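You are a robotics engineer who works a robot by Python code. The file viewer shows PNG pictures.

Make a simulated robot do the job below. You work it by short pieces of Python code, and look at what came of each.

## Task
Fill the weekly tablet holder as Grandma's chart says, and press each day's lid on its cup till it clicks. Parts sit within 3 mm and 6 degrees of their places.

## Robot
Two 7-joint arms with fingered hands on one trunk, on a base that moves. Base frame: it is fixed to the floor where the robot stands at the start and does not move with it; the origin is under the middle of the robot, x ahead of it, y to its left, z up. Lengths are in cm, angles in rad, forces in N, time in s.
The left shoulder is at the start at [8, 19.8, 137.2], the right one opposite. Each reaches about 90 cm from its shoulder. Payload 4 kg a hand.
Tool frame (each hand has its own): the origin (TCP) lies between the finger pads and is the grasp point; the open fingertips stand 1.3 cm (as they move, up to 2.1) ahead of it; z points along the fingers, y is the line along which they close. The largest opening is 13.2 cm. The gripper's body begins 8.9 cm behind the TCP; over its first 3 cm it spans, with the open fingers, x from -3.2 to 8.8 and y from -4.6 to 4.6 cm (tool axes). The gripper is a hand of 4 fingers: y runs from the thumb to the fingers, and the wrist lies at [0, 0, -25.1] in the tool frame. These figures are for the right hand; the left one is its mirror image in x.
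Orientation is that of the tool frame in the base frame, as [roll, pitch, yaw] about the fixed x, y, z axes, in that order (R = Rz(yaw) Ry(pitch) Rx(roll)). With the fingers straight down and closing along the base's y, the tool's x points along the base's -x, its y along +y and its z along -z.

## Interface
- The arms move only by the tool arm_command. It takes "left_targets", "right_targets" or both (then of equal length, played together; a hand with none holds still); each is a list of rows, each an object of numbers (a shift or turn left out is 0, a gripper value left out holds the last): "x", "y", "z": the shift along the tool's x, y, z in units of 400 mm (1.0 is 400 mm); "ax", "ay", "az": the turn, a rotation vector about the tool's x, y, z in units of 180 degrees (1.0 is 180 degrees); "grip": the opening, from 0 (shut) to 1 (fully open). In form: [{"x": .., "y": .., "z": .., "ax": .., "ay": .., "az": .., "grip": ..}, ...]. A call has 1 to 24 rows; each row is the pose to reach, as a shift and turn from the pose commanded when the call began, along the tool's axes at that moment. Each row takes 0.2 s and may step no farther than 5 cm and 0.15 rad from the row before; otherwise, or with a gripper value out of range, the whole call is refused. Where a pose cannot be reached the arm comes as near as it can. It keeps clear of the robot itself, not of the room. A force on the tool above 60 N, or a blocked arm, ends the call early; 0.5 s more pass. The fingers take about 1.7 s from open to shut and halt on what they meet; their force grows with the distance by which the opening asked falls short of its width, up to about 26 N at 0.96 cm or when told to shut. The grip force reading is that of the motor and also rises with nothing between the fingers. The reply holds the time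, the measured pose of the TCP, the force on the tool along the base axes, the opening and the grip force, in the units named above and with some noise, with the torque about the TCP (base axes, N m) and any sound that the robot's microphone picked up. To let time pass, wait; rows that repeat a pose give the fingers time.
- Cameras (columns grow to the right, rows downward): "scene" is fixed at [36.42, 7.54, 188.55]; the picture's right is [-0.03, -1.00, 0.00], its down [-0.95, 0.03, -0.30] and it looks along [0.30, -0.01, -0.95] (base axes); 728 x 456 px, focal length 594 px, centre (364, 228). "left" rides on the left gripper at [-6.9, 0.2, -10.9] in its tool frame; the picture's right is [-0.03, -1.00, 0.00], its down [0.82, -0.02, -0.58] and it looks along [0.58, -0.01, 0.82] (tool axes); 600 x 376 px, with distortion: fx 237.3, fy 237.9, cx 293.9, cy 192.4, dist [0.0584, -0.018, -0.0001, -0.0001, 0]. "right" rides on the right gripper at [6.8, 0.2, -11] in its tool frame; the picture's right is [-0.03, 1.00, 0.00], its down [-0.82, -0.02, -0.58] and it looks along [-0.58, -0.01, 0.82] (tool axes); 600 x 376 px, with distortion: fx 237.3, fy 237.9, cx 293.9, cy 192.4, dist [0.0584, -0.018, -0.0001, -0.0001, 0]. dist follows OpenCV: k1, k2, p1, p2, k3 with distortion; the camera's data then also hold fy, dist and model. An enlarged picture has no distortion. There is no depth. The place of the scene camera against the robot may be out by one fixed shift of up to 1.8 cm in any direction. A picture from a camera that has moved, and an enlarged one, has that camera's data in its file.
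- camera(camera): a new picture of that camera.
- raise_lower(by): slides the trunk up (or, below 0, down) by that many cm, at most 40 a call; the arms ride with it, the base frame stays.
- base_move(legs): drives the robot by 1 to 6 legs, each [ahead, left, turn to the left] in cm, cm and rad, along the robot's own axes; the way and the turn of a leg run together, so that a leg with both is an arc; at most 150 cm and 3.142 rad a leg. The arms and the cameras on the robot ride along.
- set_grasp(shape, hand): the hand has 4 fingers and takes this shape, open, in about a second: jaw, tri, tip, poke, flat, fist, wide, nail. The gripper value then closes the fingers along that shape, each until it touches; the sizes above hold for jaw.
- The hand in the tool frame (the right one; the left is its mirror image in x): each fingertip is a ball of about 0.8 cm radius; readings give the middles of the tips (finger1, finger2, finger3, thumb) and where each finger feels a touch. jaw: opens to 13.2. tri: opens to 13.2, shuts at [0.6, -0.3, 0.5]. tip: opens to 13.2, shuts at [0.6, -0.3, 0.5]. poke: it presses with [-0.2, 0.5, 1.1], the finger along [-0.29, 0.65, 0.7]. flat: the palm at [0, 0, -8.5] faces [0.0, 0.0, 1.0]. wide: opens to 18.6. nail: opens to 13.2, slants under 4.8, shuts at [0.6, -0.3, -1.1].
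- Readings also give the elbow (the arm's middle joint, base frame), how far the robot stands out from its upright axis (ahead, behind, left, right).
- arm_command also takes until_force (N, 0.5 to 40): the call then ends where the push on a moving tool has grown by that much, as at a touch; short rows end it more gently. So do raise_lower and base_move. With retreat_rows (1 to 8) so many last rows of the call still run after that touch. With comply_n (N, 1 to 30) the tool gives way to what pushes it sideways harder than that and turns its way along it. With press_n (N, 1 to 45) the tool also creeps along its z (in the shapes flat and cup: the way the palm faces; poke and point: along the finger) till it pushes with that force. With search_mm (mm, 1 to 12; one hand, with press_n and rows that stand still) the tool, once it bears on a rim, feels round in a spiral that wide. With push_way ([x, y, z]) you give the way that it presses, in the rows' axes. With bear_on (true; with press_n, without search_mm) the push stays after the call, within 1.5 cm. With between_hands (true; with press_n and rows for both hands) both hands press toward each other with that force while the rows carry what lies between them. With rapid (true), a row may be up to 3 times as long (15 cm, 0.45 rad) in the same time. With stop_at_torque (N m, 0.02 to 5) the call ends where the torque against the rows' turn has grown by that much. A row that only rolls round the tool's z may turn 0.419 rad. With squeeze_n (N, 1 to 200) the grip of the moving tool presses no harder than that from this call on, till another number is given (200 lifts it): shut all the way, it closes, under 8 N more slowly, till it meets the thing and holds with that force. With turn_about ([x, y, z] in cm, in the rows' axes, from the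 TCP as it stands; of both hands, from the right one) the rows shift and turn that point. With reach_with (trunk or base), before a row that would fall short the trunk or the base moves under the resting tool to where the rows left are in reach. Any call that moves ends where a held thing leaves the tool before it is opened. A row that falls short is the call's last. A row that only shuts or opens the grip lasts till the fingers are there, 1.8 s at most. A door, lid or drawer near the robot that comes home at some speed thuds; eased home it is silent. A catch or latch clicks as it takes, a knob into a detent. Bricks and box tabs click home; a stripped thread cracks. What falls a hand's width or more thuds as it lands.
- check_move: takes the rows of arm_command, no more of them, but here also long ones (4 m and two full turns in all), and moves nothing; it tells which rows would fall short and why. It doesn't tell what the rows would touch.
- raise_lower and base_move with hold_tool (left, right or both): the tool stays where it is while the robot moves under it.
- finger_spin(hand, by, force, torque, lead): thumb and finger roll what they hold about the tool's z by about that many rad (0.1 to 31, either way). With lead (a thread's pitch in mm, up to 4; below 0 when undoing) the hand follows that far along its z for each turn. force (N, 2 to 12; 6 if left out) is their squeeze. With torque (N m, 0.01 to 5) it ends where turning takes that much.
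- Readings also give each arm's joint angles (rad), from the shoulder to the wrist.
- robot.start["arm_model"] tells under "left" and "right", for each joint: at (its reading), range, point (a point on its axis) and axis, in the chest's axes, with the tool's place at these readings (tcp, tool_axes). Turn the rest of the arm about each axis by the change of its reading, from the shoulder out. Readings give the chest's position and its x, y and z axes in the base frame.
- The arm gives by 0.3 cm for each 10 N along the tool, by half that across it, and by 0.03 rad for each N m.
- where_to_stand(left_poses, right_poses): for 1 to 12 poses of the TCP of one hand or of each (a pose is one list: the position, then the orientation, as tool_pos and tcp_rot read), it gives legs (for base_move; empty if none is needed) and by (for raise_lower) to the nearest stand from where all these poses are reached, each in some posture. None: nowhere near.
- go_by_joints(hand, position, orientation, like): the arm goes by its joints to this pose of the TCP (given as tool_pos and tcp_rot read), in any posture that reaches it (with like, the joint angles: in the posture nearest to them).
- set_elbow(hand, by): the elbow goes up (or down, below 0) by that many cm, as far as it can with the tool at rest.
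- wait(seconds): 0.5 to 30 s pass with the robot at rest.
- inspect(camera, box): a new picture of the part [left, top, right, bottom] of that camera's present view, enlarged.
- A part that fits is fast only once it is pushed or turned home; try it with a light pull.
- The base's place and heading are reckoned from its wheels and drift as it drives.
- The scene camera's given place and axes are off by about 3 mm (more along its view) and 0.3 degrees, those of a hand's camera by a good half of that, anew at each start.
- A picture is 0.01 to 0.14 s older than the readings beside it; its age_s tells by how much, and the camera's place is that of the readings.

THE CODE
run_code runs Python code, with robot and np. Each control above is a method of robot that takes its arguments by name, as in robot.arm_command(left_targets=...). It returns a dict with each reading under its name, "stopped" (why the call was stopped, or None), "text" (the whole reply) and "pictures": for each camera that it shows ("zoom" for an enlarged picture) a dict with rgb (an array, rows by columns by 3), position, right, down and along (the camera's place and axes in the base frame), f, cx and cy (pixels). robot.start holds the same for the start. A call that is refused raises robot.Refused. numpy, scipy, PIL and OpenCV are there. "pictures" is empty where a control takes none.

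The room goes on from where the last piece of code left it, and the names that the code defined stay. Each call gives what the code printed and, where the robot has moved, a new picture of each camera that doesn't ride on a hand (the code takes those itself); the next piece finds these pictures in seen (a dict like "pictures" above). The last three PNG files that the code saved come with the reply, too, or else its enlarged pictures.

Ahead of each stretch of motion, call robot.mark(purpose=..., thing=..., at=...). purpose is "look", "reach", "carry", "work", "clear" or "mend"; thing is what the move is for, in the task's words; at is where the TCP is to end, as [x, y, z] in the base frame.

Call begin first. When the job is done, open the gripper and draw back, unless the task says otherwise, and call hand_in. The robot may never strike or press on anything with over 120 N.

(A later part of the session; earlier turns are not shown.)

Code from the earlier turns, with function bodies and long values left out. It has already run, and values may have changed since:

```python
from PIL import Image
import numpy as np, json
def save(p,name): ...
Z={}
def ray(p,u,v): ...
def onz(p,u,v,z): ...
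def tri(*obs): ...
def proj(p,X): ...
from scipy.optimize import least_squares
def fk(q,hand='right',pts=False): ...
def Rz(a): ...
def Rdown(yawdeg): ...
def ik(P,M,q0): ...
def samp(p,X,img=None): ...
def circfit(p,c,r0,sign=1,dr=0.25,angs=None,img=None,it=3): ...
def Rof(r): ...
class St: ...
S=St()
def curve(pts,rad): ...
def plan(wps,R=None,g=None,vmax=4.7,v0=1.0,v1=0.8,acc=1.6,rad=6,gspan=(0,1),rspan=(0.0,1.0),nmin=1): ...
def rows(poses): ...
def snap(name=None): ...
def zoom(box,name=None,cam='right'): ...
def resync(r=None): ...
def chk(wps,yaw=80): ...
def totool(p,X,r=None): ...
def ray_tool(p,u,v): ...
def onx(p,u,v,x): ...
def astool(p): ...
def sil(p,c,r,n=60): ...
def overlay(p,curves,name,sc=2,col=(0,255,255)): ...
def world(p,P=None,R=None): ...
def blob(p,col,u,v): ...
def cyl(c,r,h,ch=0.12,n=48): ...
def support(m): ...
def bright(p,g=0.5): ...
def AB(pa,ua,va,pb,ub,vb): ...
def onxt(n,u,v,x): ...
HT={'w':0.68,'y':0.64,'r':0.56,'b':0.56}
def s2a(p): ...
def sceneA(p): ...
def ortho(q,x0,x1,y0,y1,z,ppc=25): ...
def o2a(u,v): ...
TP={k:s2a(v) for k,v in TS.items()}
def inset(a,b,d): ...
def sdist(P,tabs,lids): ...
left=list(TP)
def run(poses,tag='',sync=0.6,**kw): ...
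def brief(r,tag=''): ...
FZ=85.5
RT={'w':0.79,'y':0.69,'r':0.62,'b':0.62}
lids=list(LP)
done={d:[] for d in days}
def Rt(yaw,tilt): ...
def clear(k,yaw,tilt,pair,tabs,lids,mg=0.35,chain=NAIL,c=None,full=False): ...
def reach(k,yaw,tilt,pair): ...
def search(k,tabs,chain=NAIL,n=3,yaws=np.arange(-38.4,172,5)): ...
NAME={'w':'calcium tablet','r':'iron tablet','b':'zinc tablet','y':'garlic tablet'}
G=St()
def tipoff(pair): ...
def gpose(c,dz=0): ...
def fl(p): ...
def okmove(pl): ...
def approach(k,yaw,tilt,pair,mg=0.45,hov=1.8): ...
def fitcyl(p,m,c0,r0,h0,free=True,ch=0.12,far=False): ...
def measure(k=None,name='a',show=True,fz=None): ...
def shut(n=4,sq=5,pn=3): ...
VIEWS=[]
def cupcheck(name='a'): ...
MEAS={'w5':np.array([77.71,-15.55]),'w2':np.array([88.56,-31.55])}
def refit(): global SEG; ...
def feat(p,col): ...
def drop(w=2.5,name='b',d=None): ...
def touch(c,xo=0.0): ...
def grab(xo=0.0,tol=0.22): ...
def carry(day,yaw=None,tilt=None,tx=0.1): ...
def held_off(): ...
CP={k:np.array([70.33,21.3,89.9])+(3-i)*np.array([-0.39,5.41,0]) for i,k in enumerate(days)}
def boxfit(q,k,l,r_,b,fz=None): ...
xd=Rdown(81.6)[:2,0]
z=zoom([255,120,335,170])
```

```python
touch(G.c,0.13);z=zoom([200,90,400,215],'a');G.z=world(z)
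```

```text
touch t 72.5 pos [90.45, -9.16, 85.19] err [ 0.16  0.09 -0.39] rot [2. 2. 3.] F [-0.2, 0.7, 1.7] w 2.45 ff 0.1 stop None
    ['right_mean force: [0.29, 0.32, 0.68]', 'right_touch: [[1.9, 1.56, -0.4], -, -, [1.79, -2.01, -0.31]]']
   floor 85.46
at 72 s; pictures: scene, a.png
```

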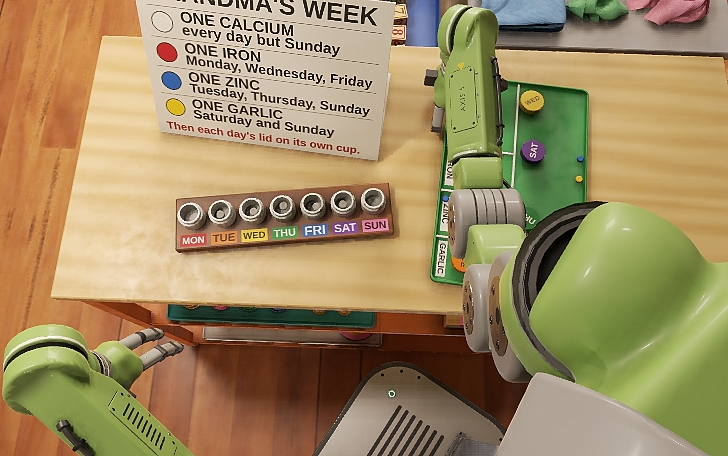

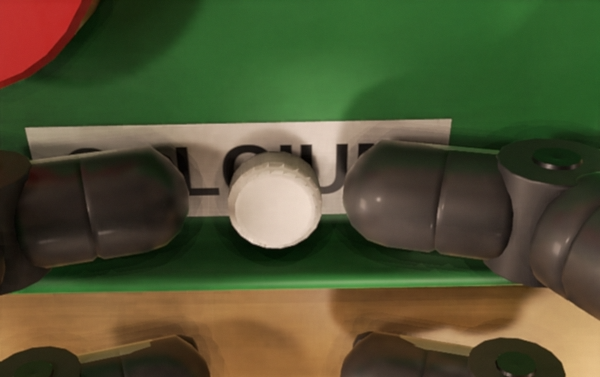

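```python
boxfit(G.z,'w4',228,322,250,G.fz);MEAS['w4']=G.c.copy()
shut(n=1);zoom([200,90,400,215],'b')
carry('MON',yaw=75,tilt=0,tx=-0.2);cupcheck();d=held_off()
```

```text
w4 [ 90.16 -10.66] moved [0.01 0.17] res [-0.98  0.98  0.09] off [-0.27  0.07]
shut t 73.4 pos [90.43, -9.16, 85.15] err [-0.02  0.   -0.04] rot [0. 3. 3.] F [-0.7, 0.1, 2.7] w 1.16 ff 0.2 stop None
    ['right_touch: [[1.82, 1.14, -0.44], -, -, [1.82, -1.14, -0.73]]']
    [[1.75, 1.32, -1.17], [-1.72, 1.1, -1.04], [-1.79, -1.0, -1.11], [1.79, -1.48, -1.01]]
carry t 78.0 pos [69.58, 39.05, 90.02] err [ 0.01 -0.03 -0.16] rot [-2. -0.  2.] F [-0.8, 0.5, 0.2] w 0.28 ff 4.9 stop None
    ['right_touch: [[1.46, 0.58, -0.37], -, -, [1.41, -0.93, -0.38]]']
    21 rows [[1.82, 1.07, -1.18], [-1.8, 0.72, -1.09], [-1.79, -0.49, -1.07], [1.76, -1.25, -1.04]]
   cup minus tablet [-0.22 -0.09]
at 78 s; pictures: scene, b.png, a.png
```

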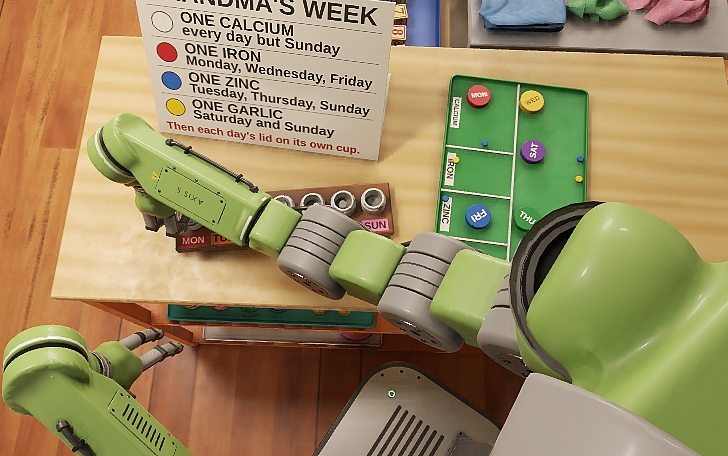

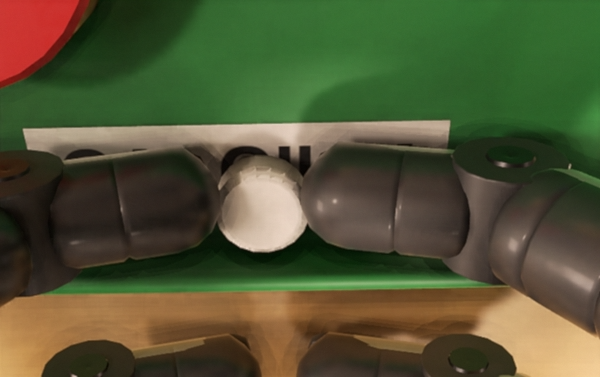

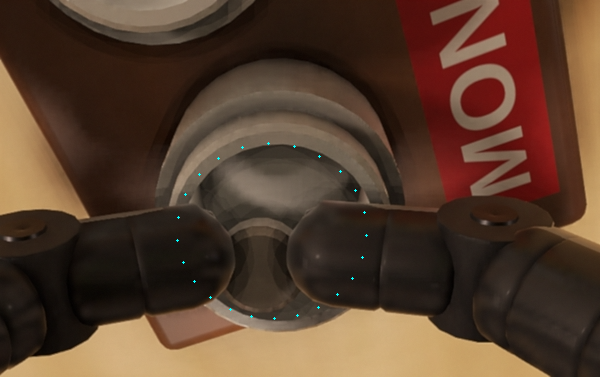

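```python
drop(w=2.1);refit()
tabs=list(left)
for k in['r3','r2','r1','b1','b2','b3','y1','y2']:
    print(k,search(k,tabs,n=6));tabs.remove(k)
```

```text
drop t 79.3 pos [69.56, 39.08, 90.02] err [-0.02  0.02 -0.05] rot [ 0. -2.  1.] F [-0.6, 0.5, 0.3] w 1.93 ff 0.0 stop None
    ['right_mean force: [0.25, 0.01, 0.01]']
map scale 0.9875 rot -0.02 res [0.06 0.05 0.18 0.14 0.04 0.1  0.1  0.11 0.06 0.09 0.09]
r3 [('A', 72, 10, 0.36, 'r2', np.float64(45.2), np.float64(36.1)), ('A', 82, 15, 0.38, 'r2', np.float64(46.6), np.float64(37.7)), ('A', 87, 15, 0.37, 'r2', np.float64(46.8), np.float64(38.0)), ('A', 77, 15, 0.44, 'r2', np.float64(46.3), np.float64(37.3)), ('A', 92, 15, 0.37, 'r2', np.float64(47.1), np.float64(38.3)), ('A', 72, 15, 0.47, 'seg2', np.float64(46.0), np.float64(37.0))]
r2 [('B', 82, 0, 0.34, 'seg2', np.float64(42.7), np.float64(33.0)), ('B', 82, 10, 0.51, 'seg2', np.float64(41.3), np.float64(31.1)), ('B', 87, 10, 0.38, 'seg2', np.float64(41.1), np.float64(30.9)), ('B', 77, 10, 0.38, 'seg2', np.float64(41.4), np.float64(31.3)), ('B', 82, 15, 0.71, 'seg2', np.float64(40.9), np.float64(30.4)), ('B', 87, 15, 0.59, 'seg2', np.float64(40.7), np.float64(30.0))]
r1 [('A', 132, 20, -0.04, 'seg4', np.float64(36.3), np.float64(23.3)), ('B', 32, 15, -0.03, 'seg3', np.float64(34.1), np.float64(20.3)), ('B', 32, 20, -0.01, 'seg3', np.float64(35.5), np.float64(21.9)), ('A', 132, 15, -0.07, 'TUE', np.float64(34.8), np.float64(21.4)), ('B', 32, 25, -0.01, 'seg3', np.float64(37.0), np.float64(23.5)), ('A', 132, 25, -0.06, 'seg4', np.float64(38.1), np.float64(25.2))]
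b1 [('A', 167, 0, 0.45, 'seg5', np.float64(48.3), np.float64(40.0)), ('A', -3, 0, 0.42, 'seg5', np.float64(51.3), np.float64(43.6)), ('A', 172, 0, 0.56, 'y1', np.float64(48.3), np.float64(40.0)), ('A', -8, 0, 0.57, 'seg5', np.float64(51.3), np.float64(43.6)), ('A', -13, 0, 0.45, 'seg5', np.float64(51.3), np.float64(43.6)), ('B', 167, 0, 0.45, 'seg5', np.float64(51.3), np.float64(43.6))]
b2 [('A', 82, 0, 0.0, 'seg2', np.float64(51.7), np.float64(44.1)), ('B', 82, 0, 0.0, 'seg2', np.float64(53.0), np.float64(45.6)), ('B', 82, 10, 0.03, 'seg2', np.float64(51.6), np.float64(43.9)), ('B', 82, 15, 0.03, 'seg2', np.float64(51.1), np.float64(43.1)), ('B', 82, 20, 0.03, 'seg2', np.float64(50.9), np.float64(42.5)), ('A', 82, 10, -0.04, 'seg2', np.float64(53.3), np.float64(45.8))]
b3 [('A', 82, 0, -0.33, 'seg6', np.float64(40.9), np.float64(30.6)), ('A', 87, 0, -0.33, 'seg6', np.float64(40.8), np.float64(30.5)), ('A', 77, 0, -0.33, 'seg6', np.float64(41.0), np.float64(30.8)), ('A', 82, 10, -0.33, 'seg6', np.float64(40.3), np.float64(29.8)), ('A', 87, 10, -0.33, 'seg6', np.float64(40.5), np.float64(30.1)), ('A', 77, 10, -0.33, 'seg6', np.float64(40.2), np.float64(29.6))]
y1 [('B', 62, 0, -0.02, 'seg5', np.float64(45.9), np.float64(37.1)), ('A', 82, 0, -0.07, 'seg5', np.float64(46.8), np.float64(38.2)), ('A', 87, 0, -0.07, 'seg5', np.float64(46.7), np.float64(38.0)), ('B', 57, 0, -0.02, 'seg0', np.float64(45.8), np.float64(37.0)), ('A', 77, 0, -0.07, 'seg5', np.float64(46.9), np.float64(38.3)), ('A', 57, 20, 0.02, 'seg5', np.float64(44.6), np.float64(34.9))]
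y2 [('A', 82, 0, 0.05, 'seg2', np.float64(48.5), np.float64(40.2)), ('B', 82, 0, 0.05, 'seg2', np.float64(49.8), np.float64(41.9)), ('B', 82, 10, 0.08, 'seg2', np.float64(48.3), np.float64(40.0)), ('B', 82, 15, 0.08, 'seg2', np.float64(47.9), np.float64(39.2)), ('A', 82, 10, 0.01, 'seg2', np.float64(50.1), np.float64(42.1)), ('B', 82, 20, 0.08, 'seg2', np.float64(47.6), np.float64(38.5))]
at 79 s; pictures: scene, b.png
```

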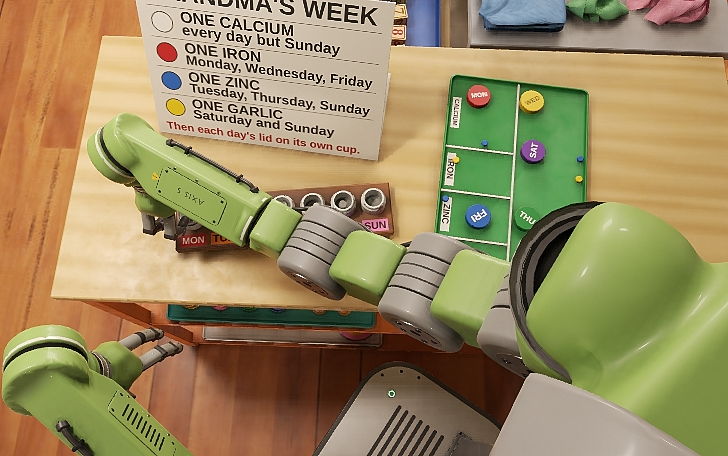

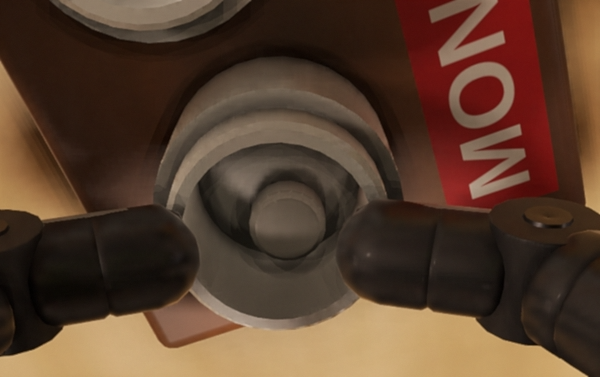

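```python
def carry(day,yaw=None,tilt=None,tx=0.1,via=None):
    R=Rt(G.yaw if yaw is None else yaw,G.tilt if tilt is None else tilt);G.day=day;p=S.p.copy()
    off=R@(tipoff(G.pair)+[tx,0,0.7]);off[2]=(R@tipoff(G.pair))[2]-0.8
    t=CP[day]+[0,0,0.55]-off
    robot.mark(purpose='carry',thing='%s to the %s cup'%(NAME[G.k[0]],day),at=fl(t))
    gate=np.array([73.0 if p[0]>70 else 71.5,-3.0,92.8])
    wps=[np.r_[p[:2],91.0],gate,t+[0,0,2.4],t] if via is None else via+[t+[0,0,2.4],t]
    pre=[(p+[0,0,dz],S.R.copy(),None) for dz in((0.2,0.35,0.9,1.7) if G.k[0] in'wy' else(0.15,0.28,0.8,1.7))]
    S.p=p+[0,0,1.7];pl=pre+plan(wps,R=R,rad=[2.6]+[9]*(len(wps)-3)+[2.2],v0=1.4,v1=0.5,acc=1.4,rspan=(0.04,0.92));S.p=p
    if okmove(pl): r=run(pl,'carry',sync=0.7);print('   ',len(pl),'rows',r['right_fingertips'])
approach('r3',75,12,1,mg=0.45);measure()
if not S.bad and G.fit<1.5 and np.abs(G.off).max()<0.6: grab()
```

```text
hover t 84.0 pos [70.81, -29.31, 87.27] err [-0.14  0.01 -0.16] rot [ 1.  6. -1.] F [-0.5, 1.3, -0.5] w 1.95 ff 0.0 stop None
r3 at [ 70.57 -31.36] moved [ 0.14 -0.13] fit 0.47 free [ 70.58 -31.33   0.59   0.59] off pinch [ 0.06 -0.3 ]
touch t 85.2 pos [70.99, -29.45, 85.69] err [-0.07  0.07 -0.29] rot [-3. -5. -3.] F [-0.6, 1.0, 2.2] w 1.96 ff 0.1 stop None
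    ['right_mean force: [0.43, 0.09, 1.32]', 'right_touch: [[2.34, 1.35, -0.29], -, -, [2.27, -1.31, -0.33]]']
   floor 85.56
r3 at [ 70.43 -31.31] moved [-0.   -0.07] fit 0.57 free [ 70.44 -31.27   0.59   0.63] off pinch [-0.04  0.06]
shut t 85.9 pos [70.97, -29.44, 85.64] err [-0.02  0.01 -0.05] rot [-3. -4. -2.] F [-0.8, 0.4, 3.2] w 0.86 ff 0.1 stop None
    ['right_touch: [[2.13, 0.72, -0.5], -, -, [2.07, -0.61, -0.59]]']
    [[1.84, 1.21, -1.13], [-1.86, 1.1, -1.08], [-1.8, -1.01, -1.09], [1.77, -1.15, -1.11]]
at 86 s; pictures: scene, a.png, b.png
```

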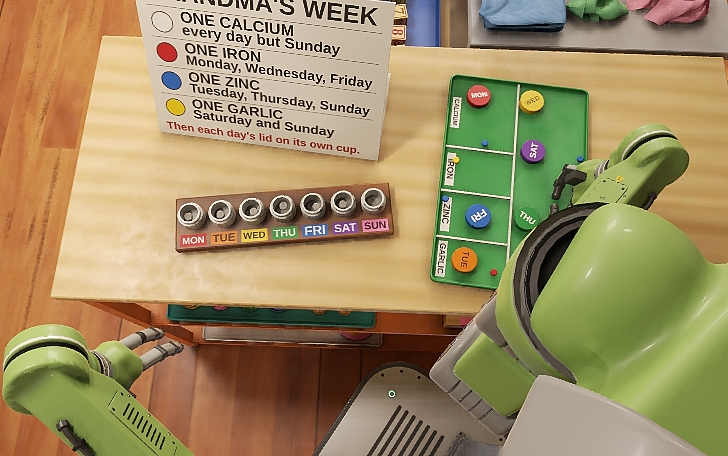

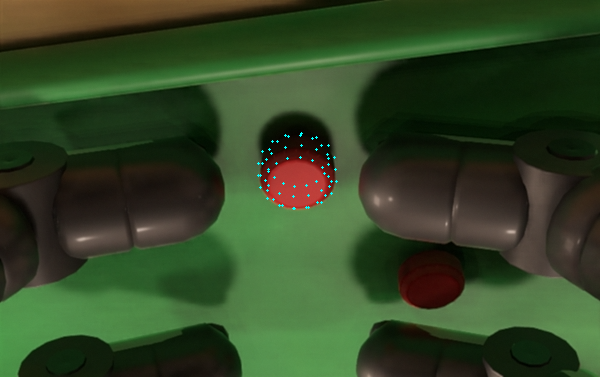

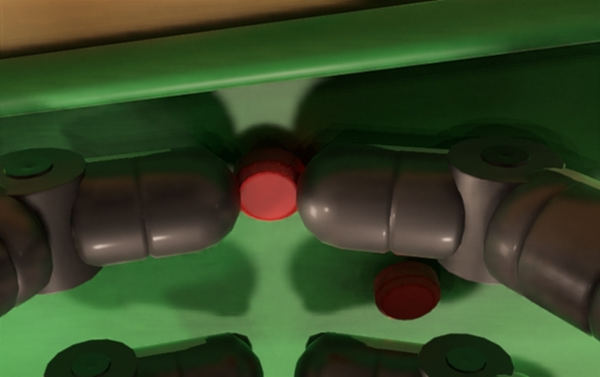

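```python
RT['r']=RT['b']=0.6
def place(day,w=2.1,**kw):
    carry(day,**kw)
    if S.bad: zoom([200,70,400,195],'a');return False
    cupcheck();d=held_off()
    if d is None or np.linalg.norm(d)>0.5: return False
    drop(w=w);return True
place('MON')
```

```text
carry t 91.0 pos [69.83, 39.3, 90.53] err [ 0.17 -0.1  -0.05] rot [-3. -4. -2.] F [0.6, -0.5, 0.9] w 0.23 ff 2.8 stop None
    ['right_touch: [[1.71, 0.5, -0.42], -, -, [1.75, -0.72, -0.42]]']
    23 rows [[1.69, 1.07, -1.09], [-1.8, 0.7, -1.12], [-1.78, -0.45, -0.98], [1.82, -1.15, -1.0]]
   cup minus tablet [-0.31 -0.02]
drop t 92.9 pos [69.81, 39.43, 90.5] err [ 0.03  0.1  -0.04] rot [-0. -2. -1.] F [0.2, -0.4, -0.1] w 1.99 ff 0.0 stop None
    ['right_mean force: [-0.07, 0.04, 0.03]']
at 93 s; pictures: scene, a.png, b.png
```

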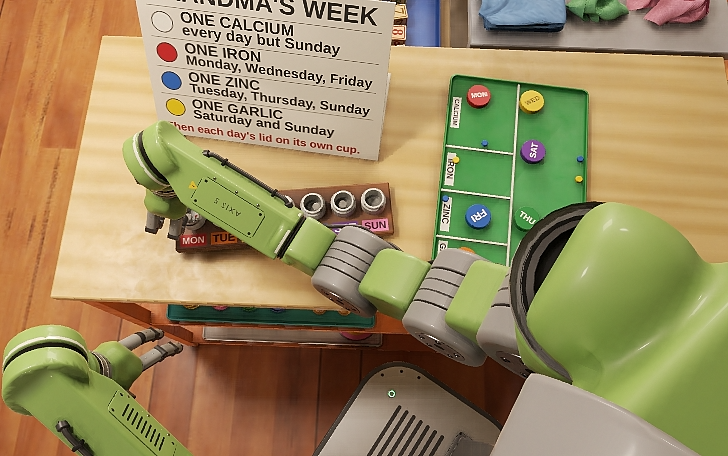

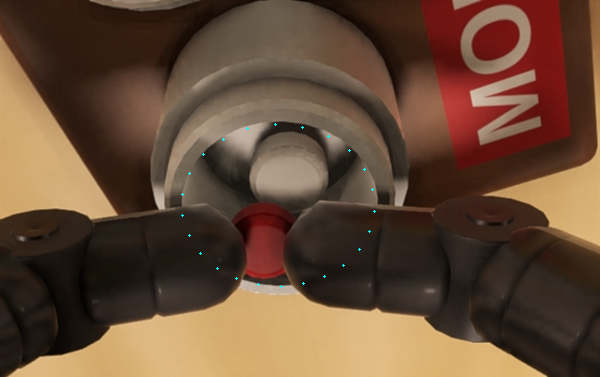

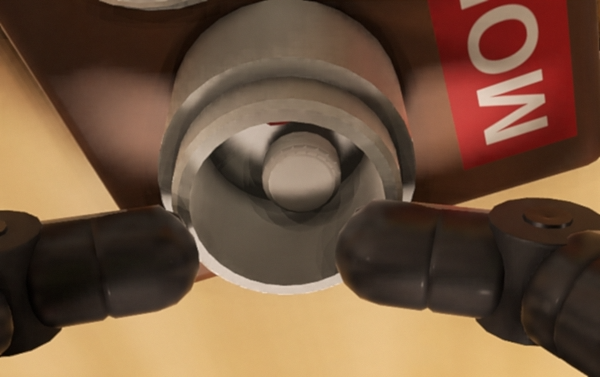

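```python
refit()
def table(k,pair,yaws,tilts,mg=0.38):
    for y in yaws: print(k,pair,y,[(t,)+clear(k,y,t*pair,pair,left,lids,mg=mg) for t in tilts],np.round(reach(k,y,tilts[-1]*pair,pair),1))
table('r2',1,range(-110,150,15),(0,12,17,22))
```

```text
map scale 0.988 rot 0.02 res [0.07 0.06 0.17 0.15 0.05 0.1  0.05 0.1  0.12 0.07 0.09 0.1 ]
r2 1 -110 [(0, -0.08, 'seg2'), (12, 0.33, 'seg2'), (17, 0.58, 'seg2'), (22, 0.86, 'seg2')] [41.9 31.1]
r2 1 -95 [(0, 0.21, 'seg2'), (12, 0.49, 'seg2'), (17, 0.72, 'seg2'), (22, 0.99, 'seg2')] [40.5 29.2]
r2 1 -80 [(0, -0.26, 'seg2'), (12, 0.25, 'seg2'), (17, 0.5, 'seg2'), (22, 0.79, 'seg2')] [39.3 27.4]
r2 1 -65 [(0, -0.43, 'seg2'), (12, 0.22, 'seg2'), (17, 0.49, 'seg2'), (22, 0.76, 'seg2')] [38.3 26. ]
r2 1 -50 [(0, -0.39, 'seg2'), (12, 0.31, 'seg2'), (17, 0.58, 'seg2'), (22, 0.87, 'seg2')] [37.7 25.1]
r2 1 -35 [(0, -0.2, 'seg2'), (12, 0.41, 'THU'), (17, 0.33, 'THU'), (22, 0.24, 'THU')] [37.5 24.8]
r2 1 -20 [(0, -0.23, 'THU'), (12, -0.38, 'THU'), (17, -0.44, 'THU'), (22, -0.51, 'THU')] [37.7 25.1]
r2 1 -5 [(0, -0.52, 'THU'), (12, -0.57, 'THU'), (17, -0.6, 'THU'), (22, -0.63, 'THU')] [38.4 26.1]
r2 1 10 [(0, -0.59, 'THU'), (12, -0.56, 'THU'), (17, -0.56, 'THU'), (22, -0.59, 'THU')] [39.3 27.5]
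r2 1 25 [(0, -0.52, 'THU'), (12, -0.31, 'THU'), (17, -0.27, 'THU'), (22, -0.22, 'THU')] [40.6 29.2]
r2 1 40 [(0, -0.85, 'THU'), (12, -0.43, 'THU'), (17, -0.14, 'THU'), (22, 0.14, 'THU')] [41.9 31.1]
r2 1 55 [(0, -0.85, 'THU'), (12, -0.67, 'THU'), (17, -0.37, 'THU'), (22, -0.07, 'THU')] [43.4 33. ]
r2 1 70 [(0, -0.85, 'THU'), (12, -0.67, 'THU'), (17, -0.37, 'THU'), (22, -0.07, 'THU')] [44.8 34.8]
r2 1 85 [(0, -0.85, 'THU'), (12, -0.67, 'THU'), (17, -0.37, 'THU'), (22, -0.07, 'THU')] [46.  36.4]
r2 1 100 [(0, -0.83, 'THU'), (12, -0.67, 'THU'), (17, -0.37, 'THU'), (22, -0.06, 'THU')] [47.1 37.7]
r2 1 115 [(0, -0.85, 'THU'), (12, -0.67, 'THU'), (17, -0.37, 'THU'), (22, -0.07, 'THU')] [47.8 38.7]
r2 1 130 [(0, -0.85, 'THU'), (12, -0.67, 'THU'), (17, -0.37, 'THU'), (22, -0.07, 'THU')] [48.3 39.3]
r2 1 145 [(0, -0.85, 'THU'), (12, -0.46, 'THU'), (17, -0.24, 'THU'), (22, 0.02, 'THU')] [48.5 39.5]
at 93 s; pictures: none, as the robot has not moved
```

```python
def box(): return [200,70,400,195] if G.pair>0 else [200,135,400,260]
def cupcheck(name='a'):
    z=zoom(box());q=world(z);overlay(q,[cyl(CP[G.day],1.6,0,0,n=24)],name,sc=1)
    VIEWS.append((G.day,z,snap(),np.array(S.last['right_tool_pos']),Rof(S.last)))
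def drop(w=2.5,name='b',d=None):
    p=S.p.copy();pre=[]
    if d is not None: p=p+np.r_[d,0];pre=[(p,S.R.copy(),None)]
    r=run(pre+[(p,S.R.copy(),w/13.2)],'drop',sync=0.5)
    z=zoom(box(),name);VIEWS.append((G.day,z,snap(),np.array(S.last['right_tool_pos']),Rof(S.last)))
    left.remove(G.k);done[G.day].append(G.k)
def grab(xo=0.0,tol=0.22):
    touch(G.c,xo);measure(fz=G.fz)
    G.ok=abs(G.off[0])<tol and abs(G.off[1])<0.4 and abs(G.fz-FZ)<0.2
    if G.ok: MEAS[G.k]=G.c.copy();shut(n=1);zoom(box(),'b')
approach('r2',82,6,-1,mg=0.45);measure()
if not S.bad and G.fit<1.5 and np.abs(G.off).max()<0.6: grab()
```

```text
hover t 97.1 pos [68.57, -30.14, 87.03] err [ 0.05 -0.05 -0.19] rot [ 7. -0.  1.] F [0.2, 0.7, 0.7] w 1.99 ff 0.0 stop None
r2 at [ 68.77 -28.31] moved [-0.02 -0.1 ] fit 0.13 free [ 68.77 -28.3    0.59   0.61] off pinch [0.06 0.06]
touch t 98.3 pos [68.7, -30.19, 85.41] err [ 0.19 -0.03 -0.36] rot [-3. -0. -1.] F [0.9, -0.2, 3.0] w 2.01 ff 0.1 stop None
    ['right_mean force: [0.07, 0.4, 1.19]', 'right_touch: [-, [-2.39, 1.36, -0.31], [-2.31, -1.33, -0.31], -]']
   floor 85.49
r2 at [ 68.95 -28.22] moved [ 0.16 -0.01] fit 0.18 free [ 68.95 -28.21   0.59   0.63] off pinch [-0.08  0.03]
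shut t 99.8 pos [68.66, -30.15, 85.37] err [-0.04  0.04 -0.04] rot [-3. -0. -1.] F [0.5, -0.3, 2.5] w 0.26 ff 4.8 stop None
    ['right_touch: [-, [-2.0, 0.6, -0.77], [-1.9, -0.67, -0.88], -]']
    [[1.78, 0.55, -1.08], [-1.8, 1.11, -1.1], [-1.81, -1.23, -1.04], [1.81, -0.71, -1.23]]
at 100 s; pictures: scene, a.png, b.png
```

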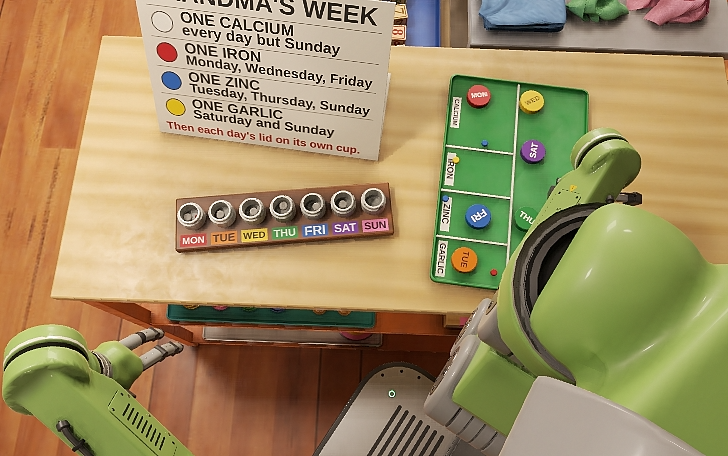

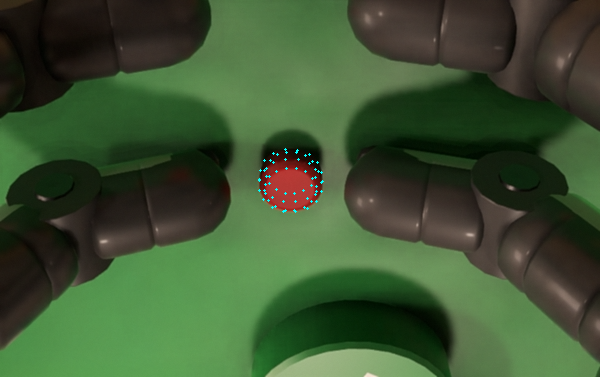

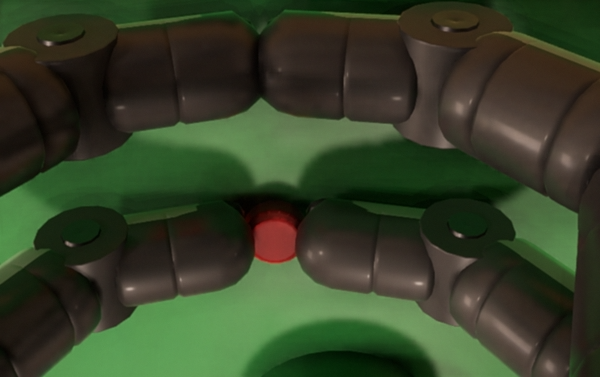

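```python
place('WED',tx=-0.1)
```

```text
carry t 104.3 pos [69.54, 24.88, 90.28] err [-0.13  0.08 -0.09] rot [-5.  0. -1.] F [0.5, -0.1, -0.6] w 0.22 ff 5.0 stop None
    ['right_touch: [-, [-1.98, 0.58, -0.42], [-2.01, -0.63, -0.4], -]']
    20 rows [[1.78, 0.55, -1.08], [-1.8, 1.11, -1.1], [-1.78, -1.15, -1.17], [1.8, -0.79, -1.19]]
   cup minus tablet [ 0.09 -0.17]
drop t 105.3 pos [69.57, 24.88, 90.27] err [-0.01  0.02 -0.04] rot [-3.  0. -0.] F [0.3, 0.1, 0.1] w 1.97 ff 0.0 stop None
    ['right_mean force: [0.09, 0.1, -0.15]']
at 105 s; pictures: scene, a.png, b.png
```

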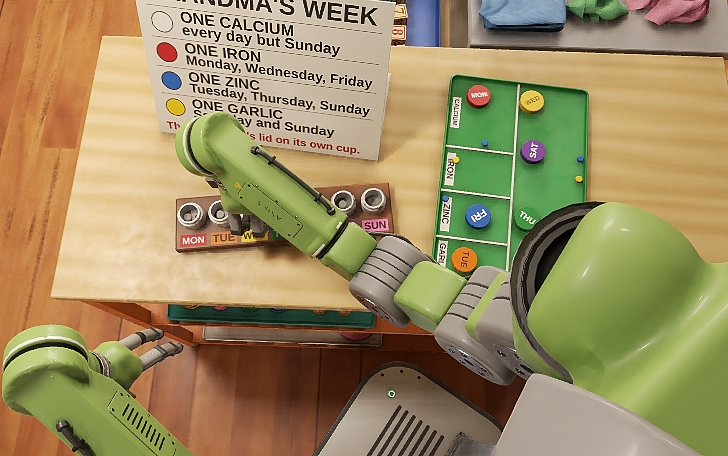

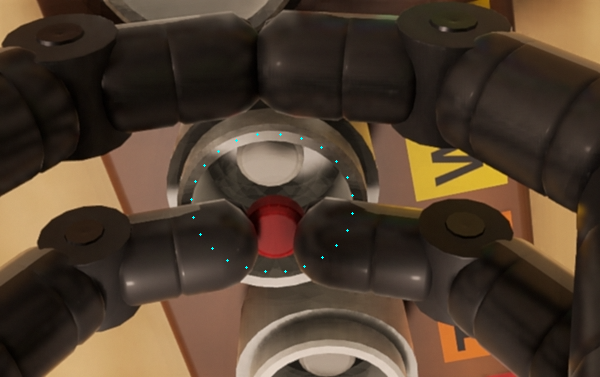

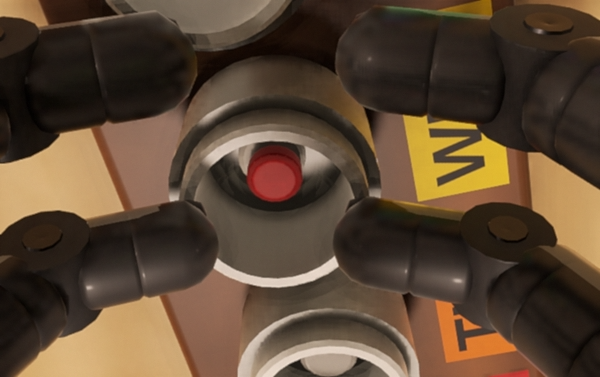

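```python
refit()
table('r1',1,range(122,140,3),(15,18,20,23),mg=0.33)
table('r1',-1,range(20,44,3),(10,15,18,20),mg=0.33)
table('r1',-1,range(155,180,4),(0,10,15,20),mg=0.33)
table('r1',1,range(155,180,4),(0,10,15,20),mg=0.33)
print(clear('r1',130,20,1,left,lids,mg=0.33,full=True))
```

```text
map scale 0.9865 rot 0.05 res [0.05 0.07 0.18 0.14 0.04 0.12 0.07 0.12 0.08 0.07 0.05 0.06 0.06]
r1 1 122 [(15, -0.27, 'TUE'), (18, -0.23, 'seg3'), (20, -0.23, 'seg3'), (23, -0.24, 'seg3')] [37.1 24. ]
r1 1 125 [(15, -0.22, 'TUE'), (18, -0.17, 'seg3'), (20, -0.17, 'seg3'), (23, -0.17, 'seg3')] [37.2 24.1]
r1 1 128 [(15, -0.11, 'seg3'), (18, -0.1, 'seg3'), (20, -0.09, 'seg3'), (23, -0.09, 'seg3')] [37.3 24.3]
r1 1 131 [(15, -0.04, 'TUE'), (18, -0.02, 'seg4'), (20, -0.02, 'seg4'), (23, -0.03, 'seg4')] [37.4 24.4]
r1 1 134 [(15, -0.18, 'TUE'), (18, -0.15, 'TUE'), (20, -0.13, 'TUE'), (23, -0.1, 'TUE')] [37.5 24.6]
r1 1 137 [(15, -0.32, 'TUE'), (18, -0.3, 'TUE'), (20, -0.28, 'TUE'), (23, -0.25, 'TUE')] [37.5 24.7]
r1 -1 20 [(10, -0.32, 'seg3'), (15, -0.28, 'SUN'), (18, -0.27, 'SUN'), (20, -0.27, 'SUN')] [35.9 22.7]
r1 -1 23 [(10, -0.32, 'seg3'), (15, -0.21, 'SUN'), (18, -0.2, 'SUN'), (20, -0.19, 'SUN')] [35.8 22.5]
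r1 -1 26 [(10, -0.32, 'seg3'), (15, -0.12, 'SUN'), (18, -0.1, 'SUN'), (20, -0.09, 'SUN')] [35.7 22.3]
r1 -1 29 [(10, -0.32, 'seg3'), (15, -0.02, 'seg3'), (18, -0.01, 'seg4'), (20, -0.01, 'seg4')] [35.6 22.1]
r1 -1 32 [(10, -0.32, 'seg3'), (15, -0.02, 'seg3'), (18, -0.01, 'seg3'), (20, -0.01, 'seg3')] [35.5 21.9]
r1 -1 35 [(10, -0.32, 'seg3'), (15, -0.11, 'seg3'), (18, -0.1, 'seg3'), (20, -0.09, 'seg3')] [35.3 21.7]
r1 -1 38 [(10, -0.32, 'seg3'), (15, -0.18, 'seg3'), (18, -0.18, 'seg3'), (20, -0.17, 'seg3')] [35.2 21.4]
r1 -1 41 [(10, -0.32, 'seg3'), (15, -0.23, 'seg3'), (18, -0.23, 'seg3'), (20, -0.23, 'seg3')] [35.  21.2]
r1 -1 155 [(0, -0.85, 'SUN'), (10, -0.67, 'TUE'), (15, -0.68, 'TUE'), (20, -0.7, 'TUE')] [29.9 10.8]
r1 -1 159 [(0, -0.71, 'SUN'), (10, -0.66, 'TUE'), (15, -0.66, 'TUE'), (20, -0.67, 'TUE')] [29.9 10.8]
r1 -1 163 [(0, -0.71, 'SUN'), (10, -0.62, 'TUE'), (15, -0.61, 'TUE'), (20, -0.6, 'TUE')] [29.9 10.8]
r1 -1 167 [(0, -0.6, 'SUN'), (10, -0.54, 'TUE'), (15, -0.55, 'TUE'), (20, -0.58, 'TUE')] [30.  10.9]
r1 -1 171 [(0, -0.52, 'TUE'), (10, -0.53, 'TUE'), (15, -0.54, 'TUE'), (20, -0.54, 'TUE')] [30. 11.]
r1 -1 175 [(0, -0.5, 'TUE'), (10, -0.46, 'TUE'), (15, -0.44, 'TUE'), (20, -0.41, 'TUE')] [30.1 11.2]
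r1 -1 179 [(0, -0.57, 'TUE'), (10, -0.32, 'TUE'), (15, -0.28, 'TUE'), (20, -0.23, 'TUE')] [30.2 11.4]
r1 1 155 [(0, -0.8, 'seg3'), (10, -0.65, 'TUE'), (15, -0.65, 'TUE'), (20, -0.65, 'TUE')] [36.7 23.8]
r1 1 159 [(0, -0.8, 'seg3'), (10, -0.67, 'TUE'), (15, -0.68, 'TUE'), (20, -0.69, 'TUE')] [36.7 23.9]
r1 1 163 [(0, -0.69, 'seg3'), (10, -0.66, 'TUE'), (15, -0.68, 'TUE'), (20, -0.7, 'TUE')] [36.7 23.8]
r1 1 167 [(0, -0.58, 'TUE'), (10, -0.63, 'TUE'), (15, -0.65, 'TUE'), (20, -0.68, 'TUE')] [36.7 23.8]
r1 1 171 [(0, -0.52, 'TUE'), (10, -0.56, 'TUE'), (15, -0.59, 'TUE'), (20, -0.62, 'TUE')] [36.6 23.7]
r1 1 175 [(0, -0.5, 'TUE'), (10, -0.54, 'TUE'), (15, -0.55, 'TUE'), (20, -0.58, 'TUE')] [36.6 23.7]
r1 1 179 [(0, -0.66, 'seg3'), (10, -0.5, 'TUE'), (15, -0.54, 'TUE'), (20, -0.58, 'TUE')] [36.5 23.6]
{'seg0': np.float64(5.200895772150768), 'seg1': np.float64(33.30576424475106), 'seg2': np.float64(10.067424986434155), 'seg3': np.float64(-0.03364386123540486), 'seg4': np.float64(-0.009109275515667092), 'seg5': np.float64(18.163387687932406), 'seg6': np.float64(9.489595667265409), 'seg7': np.float64(1.8944527872184784), 'b1': np.float64(19.201256139737723), 'b2': np.float64(25.049210818105724), 'b3': np.float64(9.590568934039702), 'y1': np.float64(15.784524209792348), 'y2': np.float64(21.98746243920461), 'MON': np.float64(26.9834448974707), 'WED': np.float64(28.027891104122602), 'SAT': np.float64(18.42540604431151), 'FRI': np.float64(3.15163529043274), 'THU': np.float64(7.292819000778394), 'TUE': np.float64(0.09504097198716588), 'SUN': np.float64(2.206598509549628)}
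at 105 s; pictures: none, as the robot has not moved
```

```python
def plan_approach(k,yaw,tilt,pair,mg=0.45,hov=1.8,via=None):
    R=Rt(yaw,tilt*pair);g=np.r_[TP[k],FZ+0.8]-R@tipoff(pair);h=g+[0,0,hov];p=S.p
    via=[np.array([73.0 if h[0]>70 else 71.5,-3.0,92.4])] if via is None else [np.array(v,float) for v in via]
    wps=[np.r_[p[0]+0.1,p[1]-1.5,92.6]]+via+[h+[0,0,3.0],h]
    return plan(wps,R=R,g=(2*RT[k[0]]+2*mg)/13.2,rad=[2]+[9]*len(via)+[2.4],v1=0.6,acc=1.5,gspan=(0,0.6),rspan=(0.08,0.9)),g,R
def approach(k,yaw,tilt,pair,**kw):
    pl,g,R=plan_approach(k,yaw,tilt,pair,**kw)
    G.k,G.R,G.pair,G.yaw,G.tilt=k,R,pair,yaw,tilt*pair
    robot.mark(purpose='reach',thing=NAME[k[0]],at=fl(g))
    S.bad=True
    if okmove(pl): run(pl,'hover',sync=1.0)
ch=np.array(S.last['chest position']);Rb=np.array(S.last['chest axes']).T
for a in[(131,18,1),(31,16,-1)]:
    pl,g,R=plan_approach('r1',*a,via=[[70,-3,92.2]])
    print(a,len(pl),robot.check_move(right_targets=rows(pl+[(g,R,None)]))['text'].split('\n')[0])
    q=np.array(S.last['right_joint angles'])
    for p_,R_,_ in pl+[(g,R,None)]: q,e=ik(Rb.T@(p_-ch),Rb.T@R_,q)
    print(q,e,np.array(fk(q,pts=True)[2])[[2,3,5]])
```

```text
(131, 18, 1) 14 every row is in reach
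[ 1.46 -0.99  1.14  1.46  2.31  2.45 -2.14] 3.612542010629528e-05 [[  6.21  -5.75  -9.17]
 [  6.91 -11.75 -25.26]
 [ 10.39 -42.19 -27.65]]
(31, 16, -1) 14 right hand would fall short: row 9, 10, 11, 12, 13, 14, 15 (row 9: the arm would meet the robot's body; short by 3.4 cm and 0.07 rad; another posture of the arm reaches the last pose; with reach_with the robot looks for a place from which the rows are in reach)
[ 1.15 -0.84  0.77  1.78  1.98  2.47 -0.18] 5.521902044457582e-05 [[  2.72  -8.33 -11.23]
 [  3.74 -10.56 -28.24]
 [ 16.26 -38.6  -27.45]]
at 105 s; pictures: scene
```

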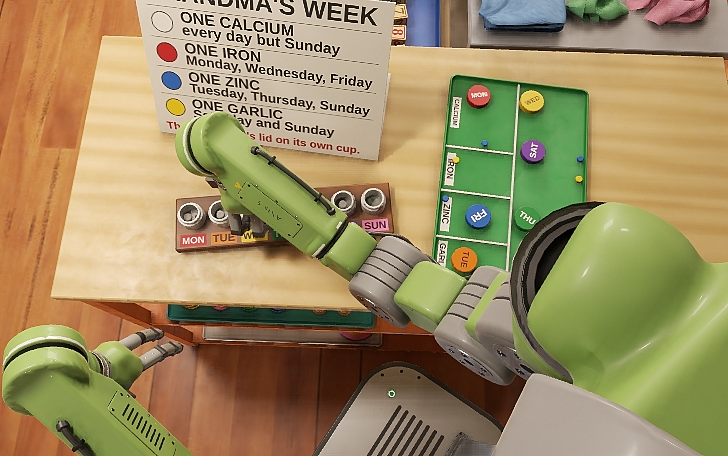

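```python
approach('r1',131,18,1,mg=0.4,via=[[70,-3,92.2]]);print(S.last['right_joint angles'])
if not S.bad: measure();save(snap(),'b.png')
```

```text
hover t 108.4 pos [57.33, -14.4, 87.54] err [ 0.01  0.01 -0.1 ] rot [3. 6. 0.] F [0.2, -0.2, 0.1] w 2.06 ff 0.1 stop None
[1.454, -1.019, 1.189, 1.477, 2.255, 2.527, -2.19]
r1 at [ 58.55 -15.86] moved [-0.11  0.09] fit 0.19 free [ 58.55 -15.86   0.6    0.62] off pinch [-0.14  0.04]
at 108 s; pictures: scene, a.png, b.png
```

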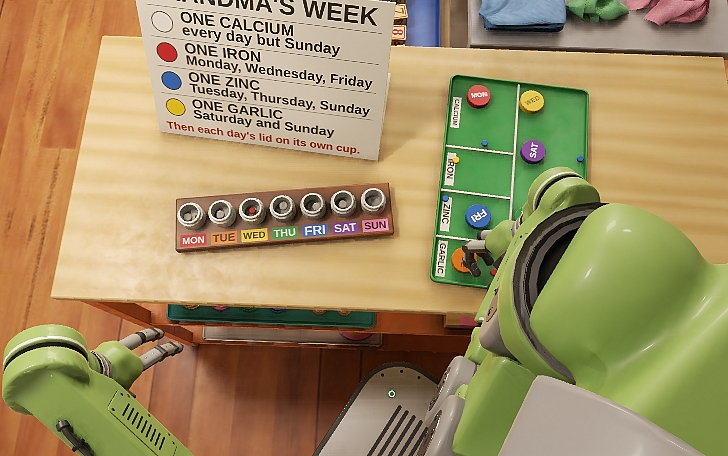

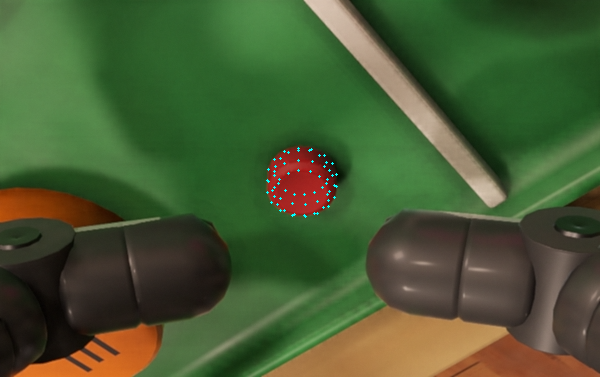

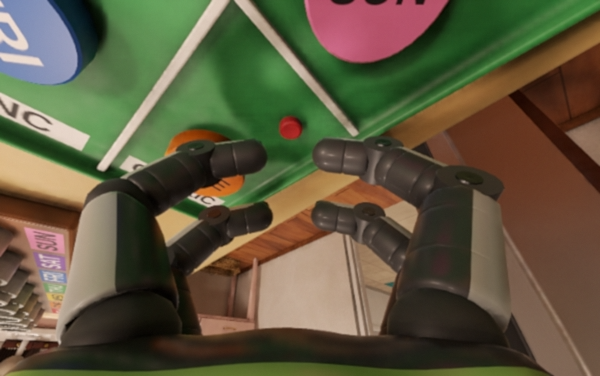

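```python
grab()
```

```text
touch t 109.7 pos [57.4, -14.33, 85.93] err [ 0.11  0.07 -0.26] rot [-9. -2. -0.] F [1.7, 0.1, 3.4] w 2.09 ff 0.0 stop None
    ['right_mean force: [0.35, -0.25, 6.02]', 'right_touch: [[1.81, 4.18, -0.94], -, -, -]']
   floor 85.59
r1 at [ 58.79 -15.99] moved [ 0.13 -0.04] fit 0.33 free [ 58.78 -15.98   0.59   0.62] off pinch [0.12 0.04]
shut t 111.0 pos [57.35, -14.26, 85.99] err [-0.05  0.07  0.06] rot [-1. -4.  0.] F [0.2, 0.0, 2.7] w 0.46 ff 3.7 stop None
    ['right_touch: [[1.91, 0.54, -0.62], -, -, [1.88, -0.72, -0.49]]']
    [[1.82, 1.11, -1.07], [-1.73, 0.65, -1.19], [-1.82, -0.71, -1.19], [1.79, -1.16, -1.02]]
at 111 s; pictures: scene, a.png, b.png
```

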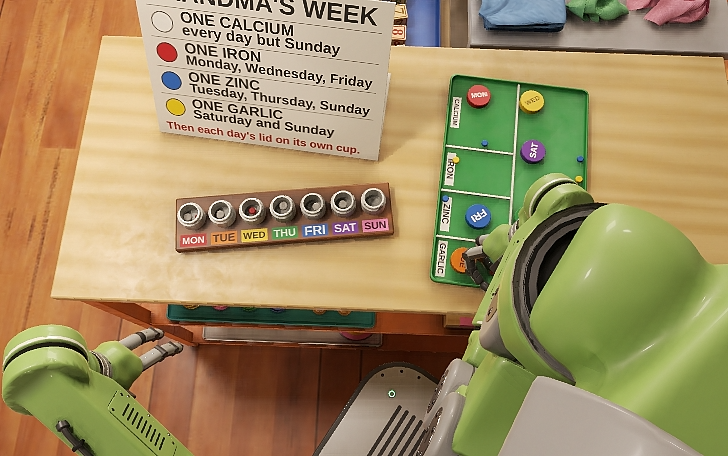

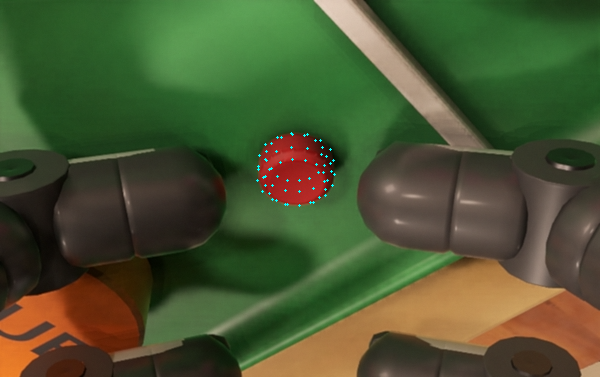

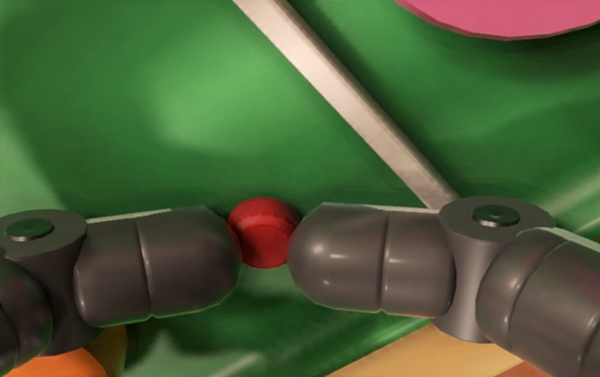

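```python
place('FRI',yaw=135,tilt=15,via=[np.r_[S.p[:2]+[0.3,0],90.2],np.array([70,-3,92.6])])
```

```text
carry t 114.5 pos [69.25, 17.09, 90.45] err [-0.1  -0.17 -0.23] rot [ 2. -0. -4.] F [0.9, -0.6, -0.5] w 0.3 ff 4.9 stop None
    ['right_touch: [[2.01, 0.52, -0.39], -, -, [1.86, -0.74, -0.26]]']
    16 rows [[1.9, 1.05, -1.09], [-1.77, 0.68, -1.23], [-1.8, -0.58, -1.16], [1.82, -1.14, -0.93]]
   cup minus tablet [0.01 0.11]
drop t 115.9 pos [69.26, 17.07, 90.44] err [-0.02 -0.07 -0.08] rot [ 2. -1. -2.] F [0.2, -0.3, 0.0] w 2.06 ff 0.1 stop None
    ['right_mean force: [0.07, -0.09, -0.11]']
at 116 s; pictures: scene, a.png, b.png
```

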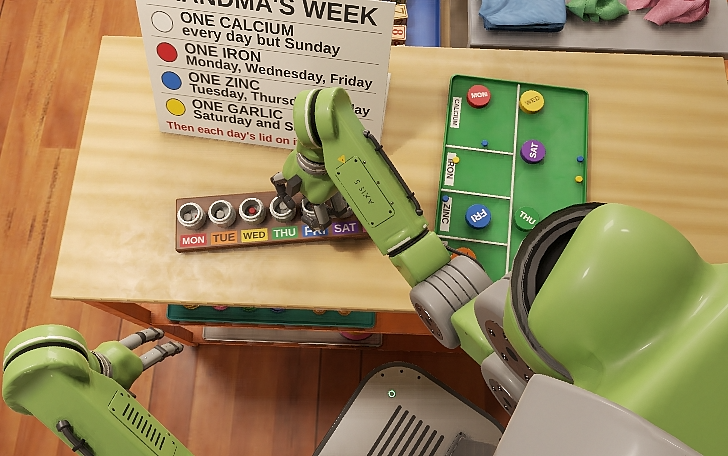

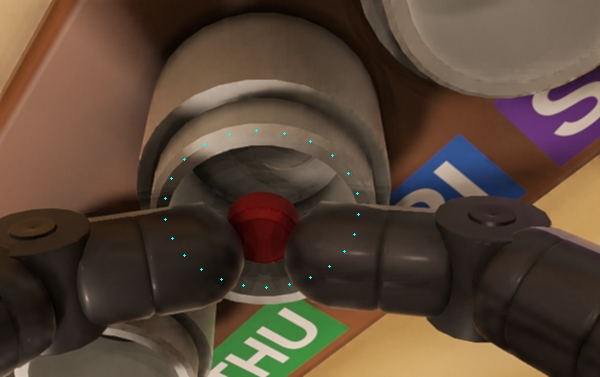

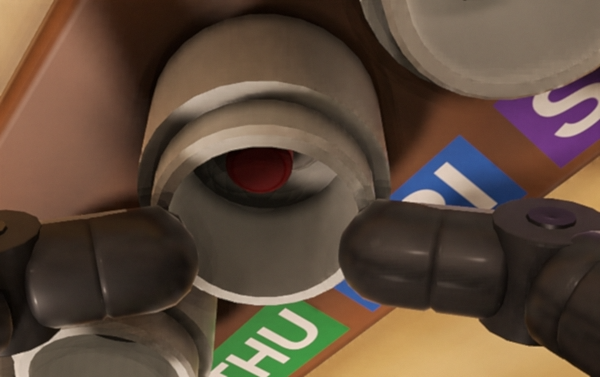

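```python
refit();table('b1',1,(165,171,177),(0,6))
approach('b1',171,0,1,mg=0.45)
if not S.bad:
    measure()
    if G.fit<1.5 and np.abs(G.off).max()<0.6: grab()
```

```text
map scale 0.9848 rot 0.04 res [0.04 0.07 0.19 0.13 0.05 0.15 0.09 0.09 0.09 0.05 0.03 0.04 0.04 0.03]
b1 1 165 [(0, 0.4, 'seg5'), (6, 0.4, 'seg5')] [50.4 42.6]
b1 1 171 [(0, 0.53, 'y1'), (6, 0.57, 'seg5')] [50.4 42.6]
b1 1 177 [(0, 0.41, 'seg5'), (6, 0.41, 'seg5')] [50.4 42.5]
hover t 118.7 pos [82.21, -15.91, 87.25] err [0.18 0.09 0.22] rot [2. 1. 0.] F [0.5, -0.4, 0.0] w 2.1 ff 0.1 stop None
b1 at [ 83.75 -16.25] moved [-0.06  0.03] fit 0.13 free [ 83.75 -16.25   0.6    0.64] off pinch [-0.23  0.09]
touch t 119.9 pos [82.03, -15.94, 85.14] err [ 0.06  0.03 -0.44] rot [-2. -2.  1.] F [0.8, 0.6, 3.5] w 2.09 ff 0.1 stop None
    ['right_mean force: [-0.1, -0.09, 2.2]', 'right_touch: [[1.78, 1.77, -0.29], [-1.93, 1.68, -0.27], [-1.91, -1.7, -0.29], -]']
   floor 85.41
b1 at [ 83.73 -16.16] moved [-0.08  0.12] fit 0.18 free [ 83.73 -16.16   0.6    0.62] off pinch [-0.08 -0.05]
shut t 120.8 pos [82.03, -15.95, 85.19] err [ 0.   -0.01  0.05] rot [-4. -3.  1.] F [-0.1, 0.1, 3.0] w 0.64 ff 0.1 stop None
    ['right_touch: [[1.82, 0.77, -0.47], [-1.82, 0.86, -0.27], [-1.85, -0.82, -0.36], [1.77, -0.75, -0.59]]']
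    [[1.81, 1.09, -1.02], [-1.79, 0.91, -1.06], [-1.82, -0.97, -1.1], [1.84, -1.37, -0.98]]
at 121 s; pictures: scene, a.png, b.png
```

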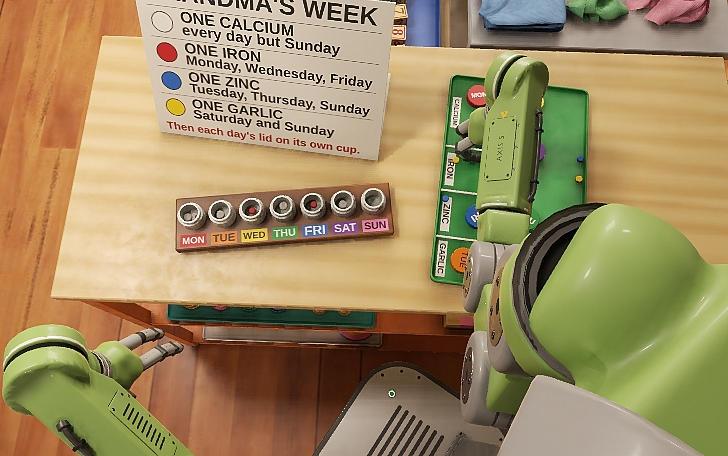

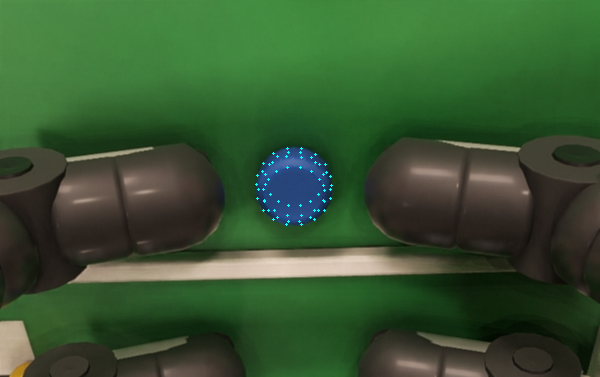

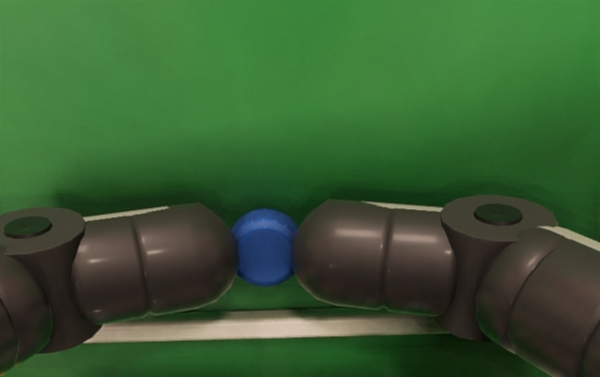

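```python
HT['b']=HT['r']=0.6
place('TUE',yaw=110,tilt=0,tx=0.0)
```

```text
carry t 125.2 pos [68.72, 33.74, 89.77] err [-0.21 -0.07 -0.41] rot [-4. -2.  6.] F [0.5, -0.2, -0.8] w 0.35 ff 5.2 stop None
    ['right_touch: [[1.69, 0.45, -0.38], -, -, [1.65, -0.67, -0.24]]']
    20 rows [[1.83, 1.04, -1.1], [-1.79, 0.55, -1.15], [-1.85, -0.67, -1.23], [1.77, -1.08, -1.11]]
   cup minus tablet [ 0.15 -0.09]
drop t 126.6 pos [68.72, 33.73, 89.76] err [-0.06 -0.03 -0.13] rot [-2. -3.  4.] F [0.4, -0.7, -0.9] w 1.97 ff 0.0 stop None
    ['right_mean force: [0.13, -0.22, 0.18]']
at 127 s; pictures: scene, a.png, b.png
```

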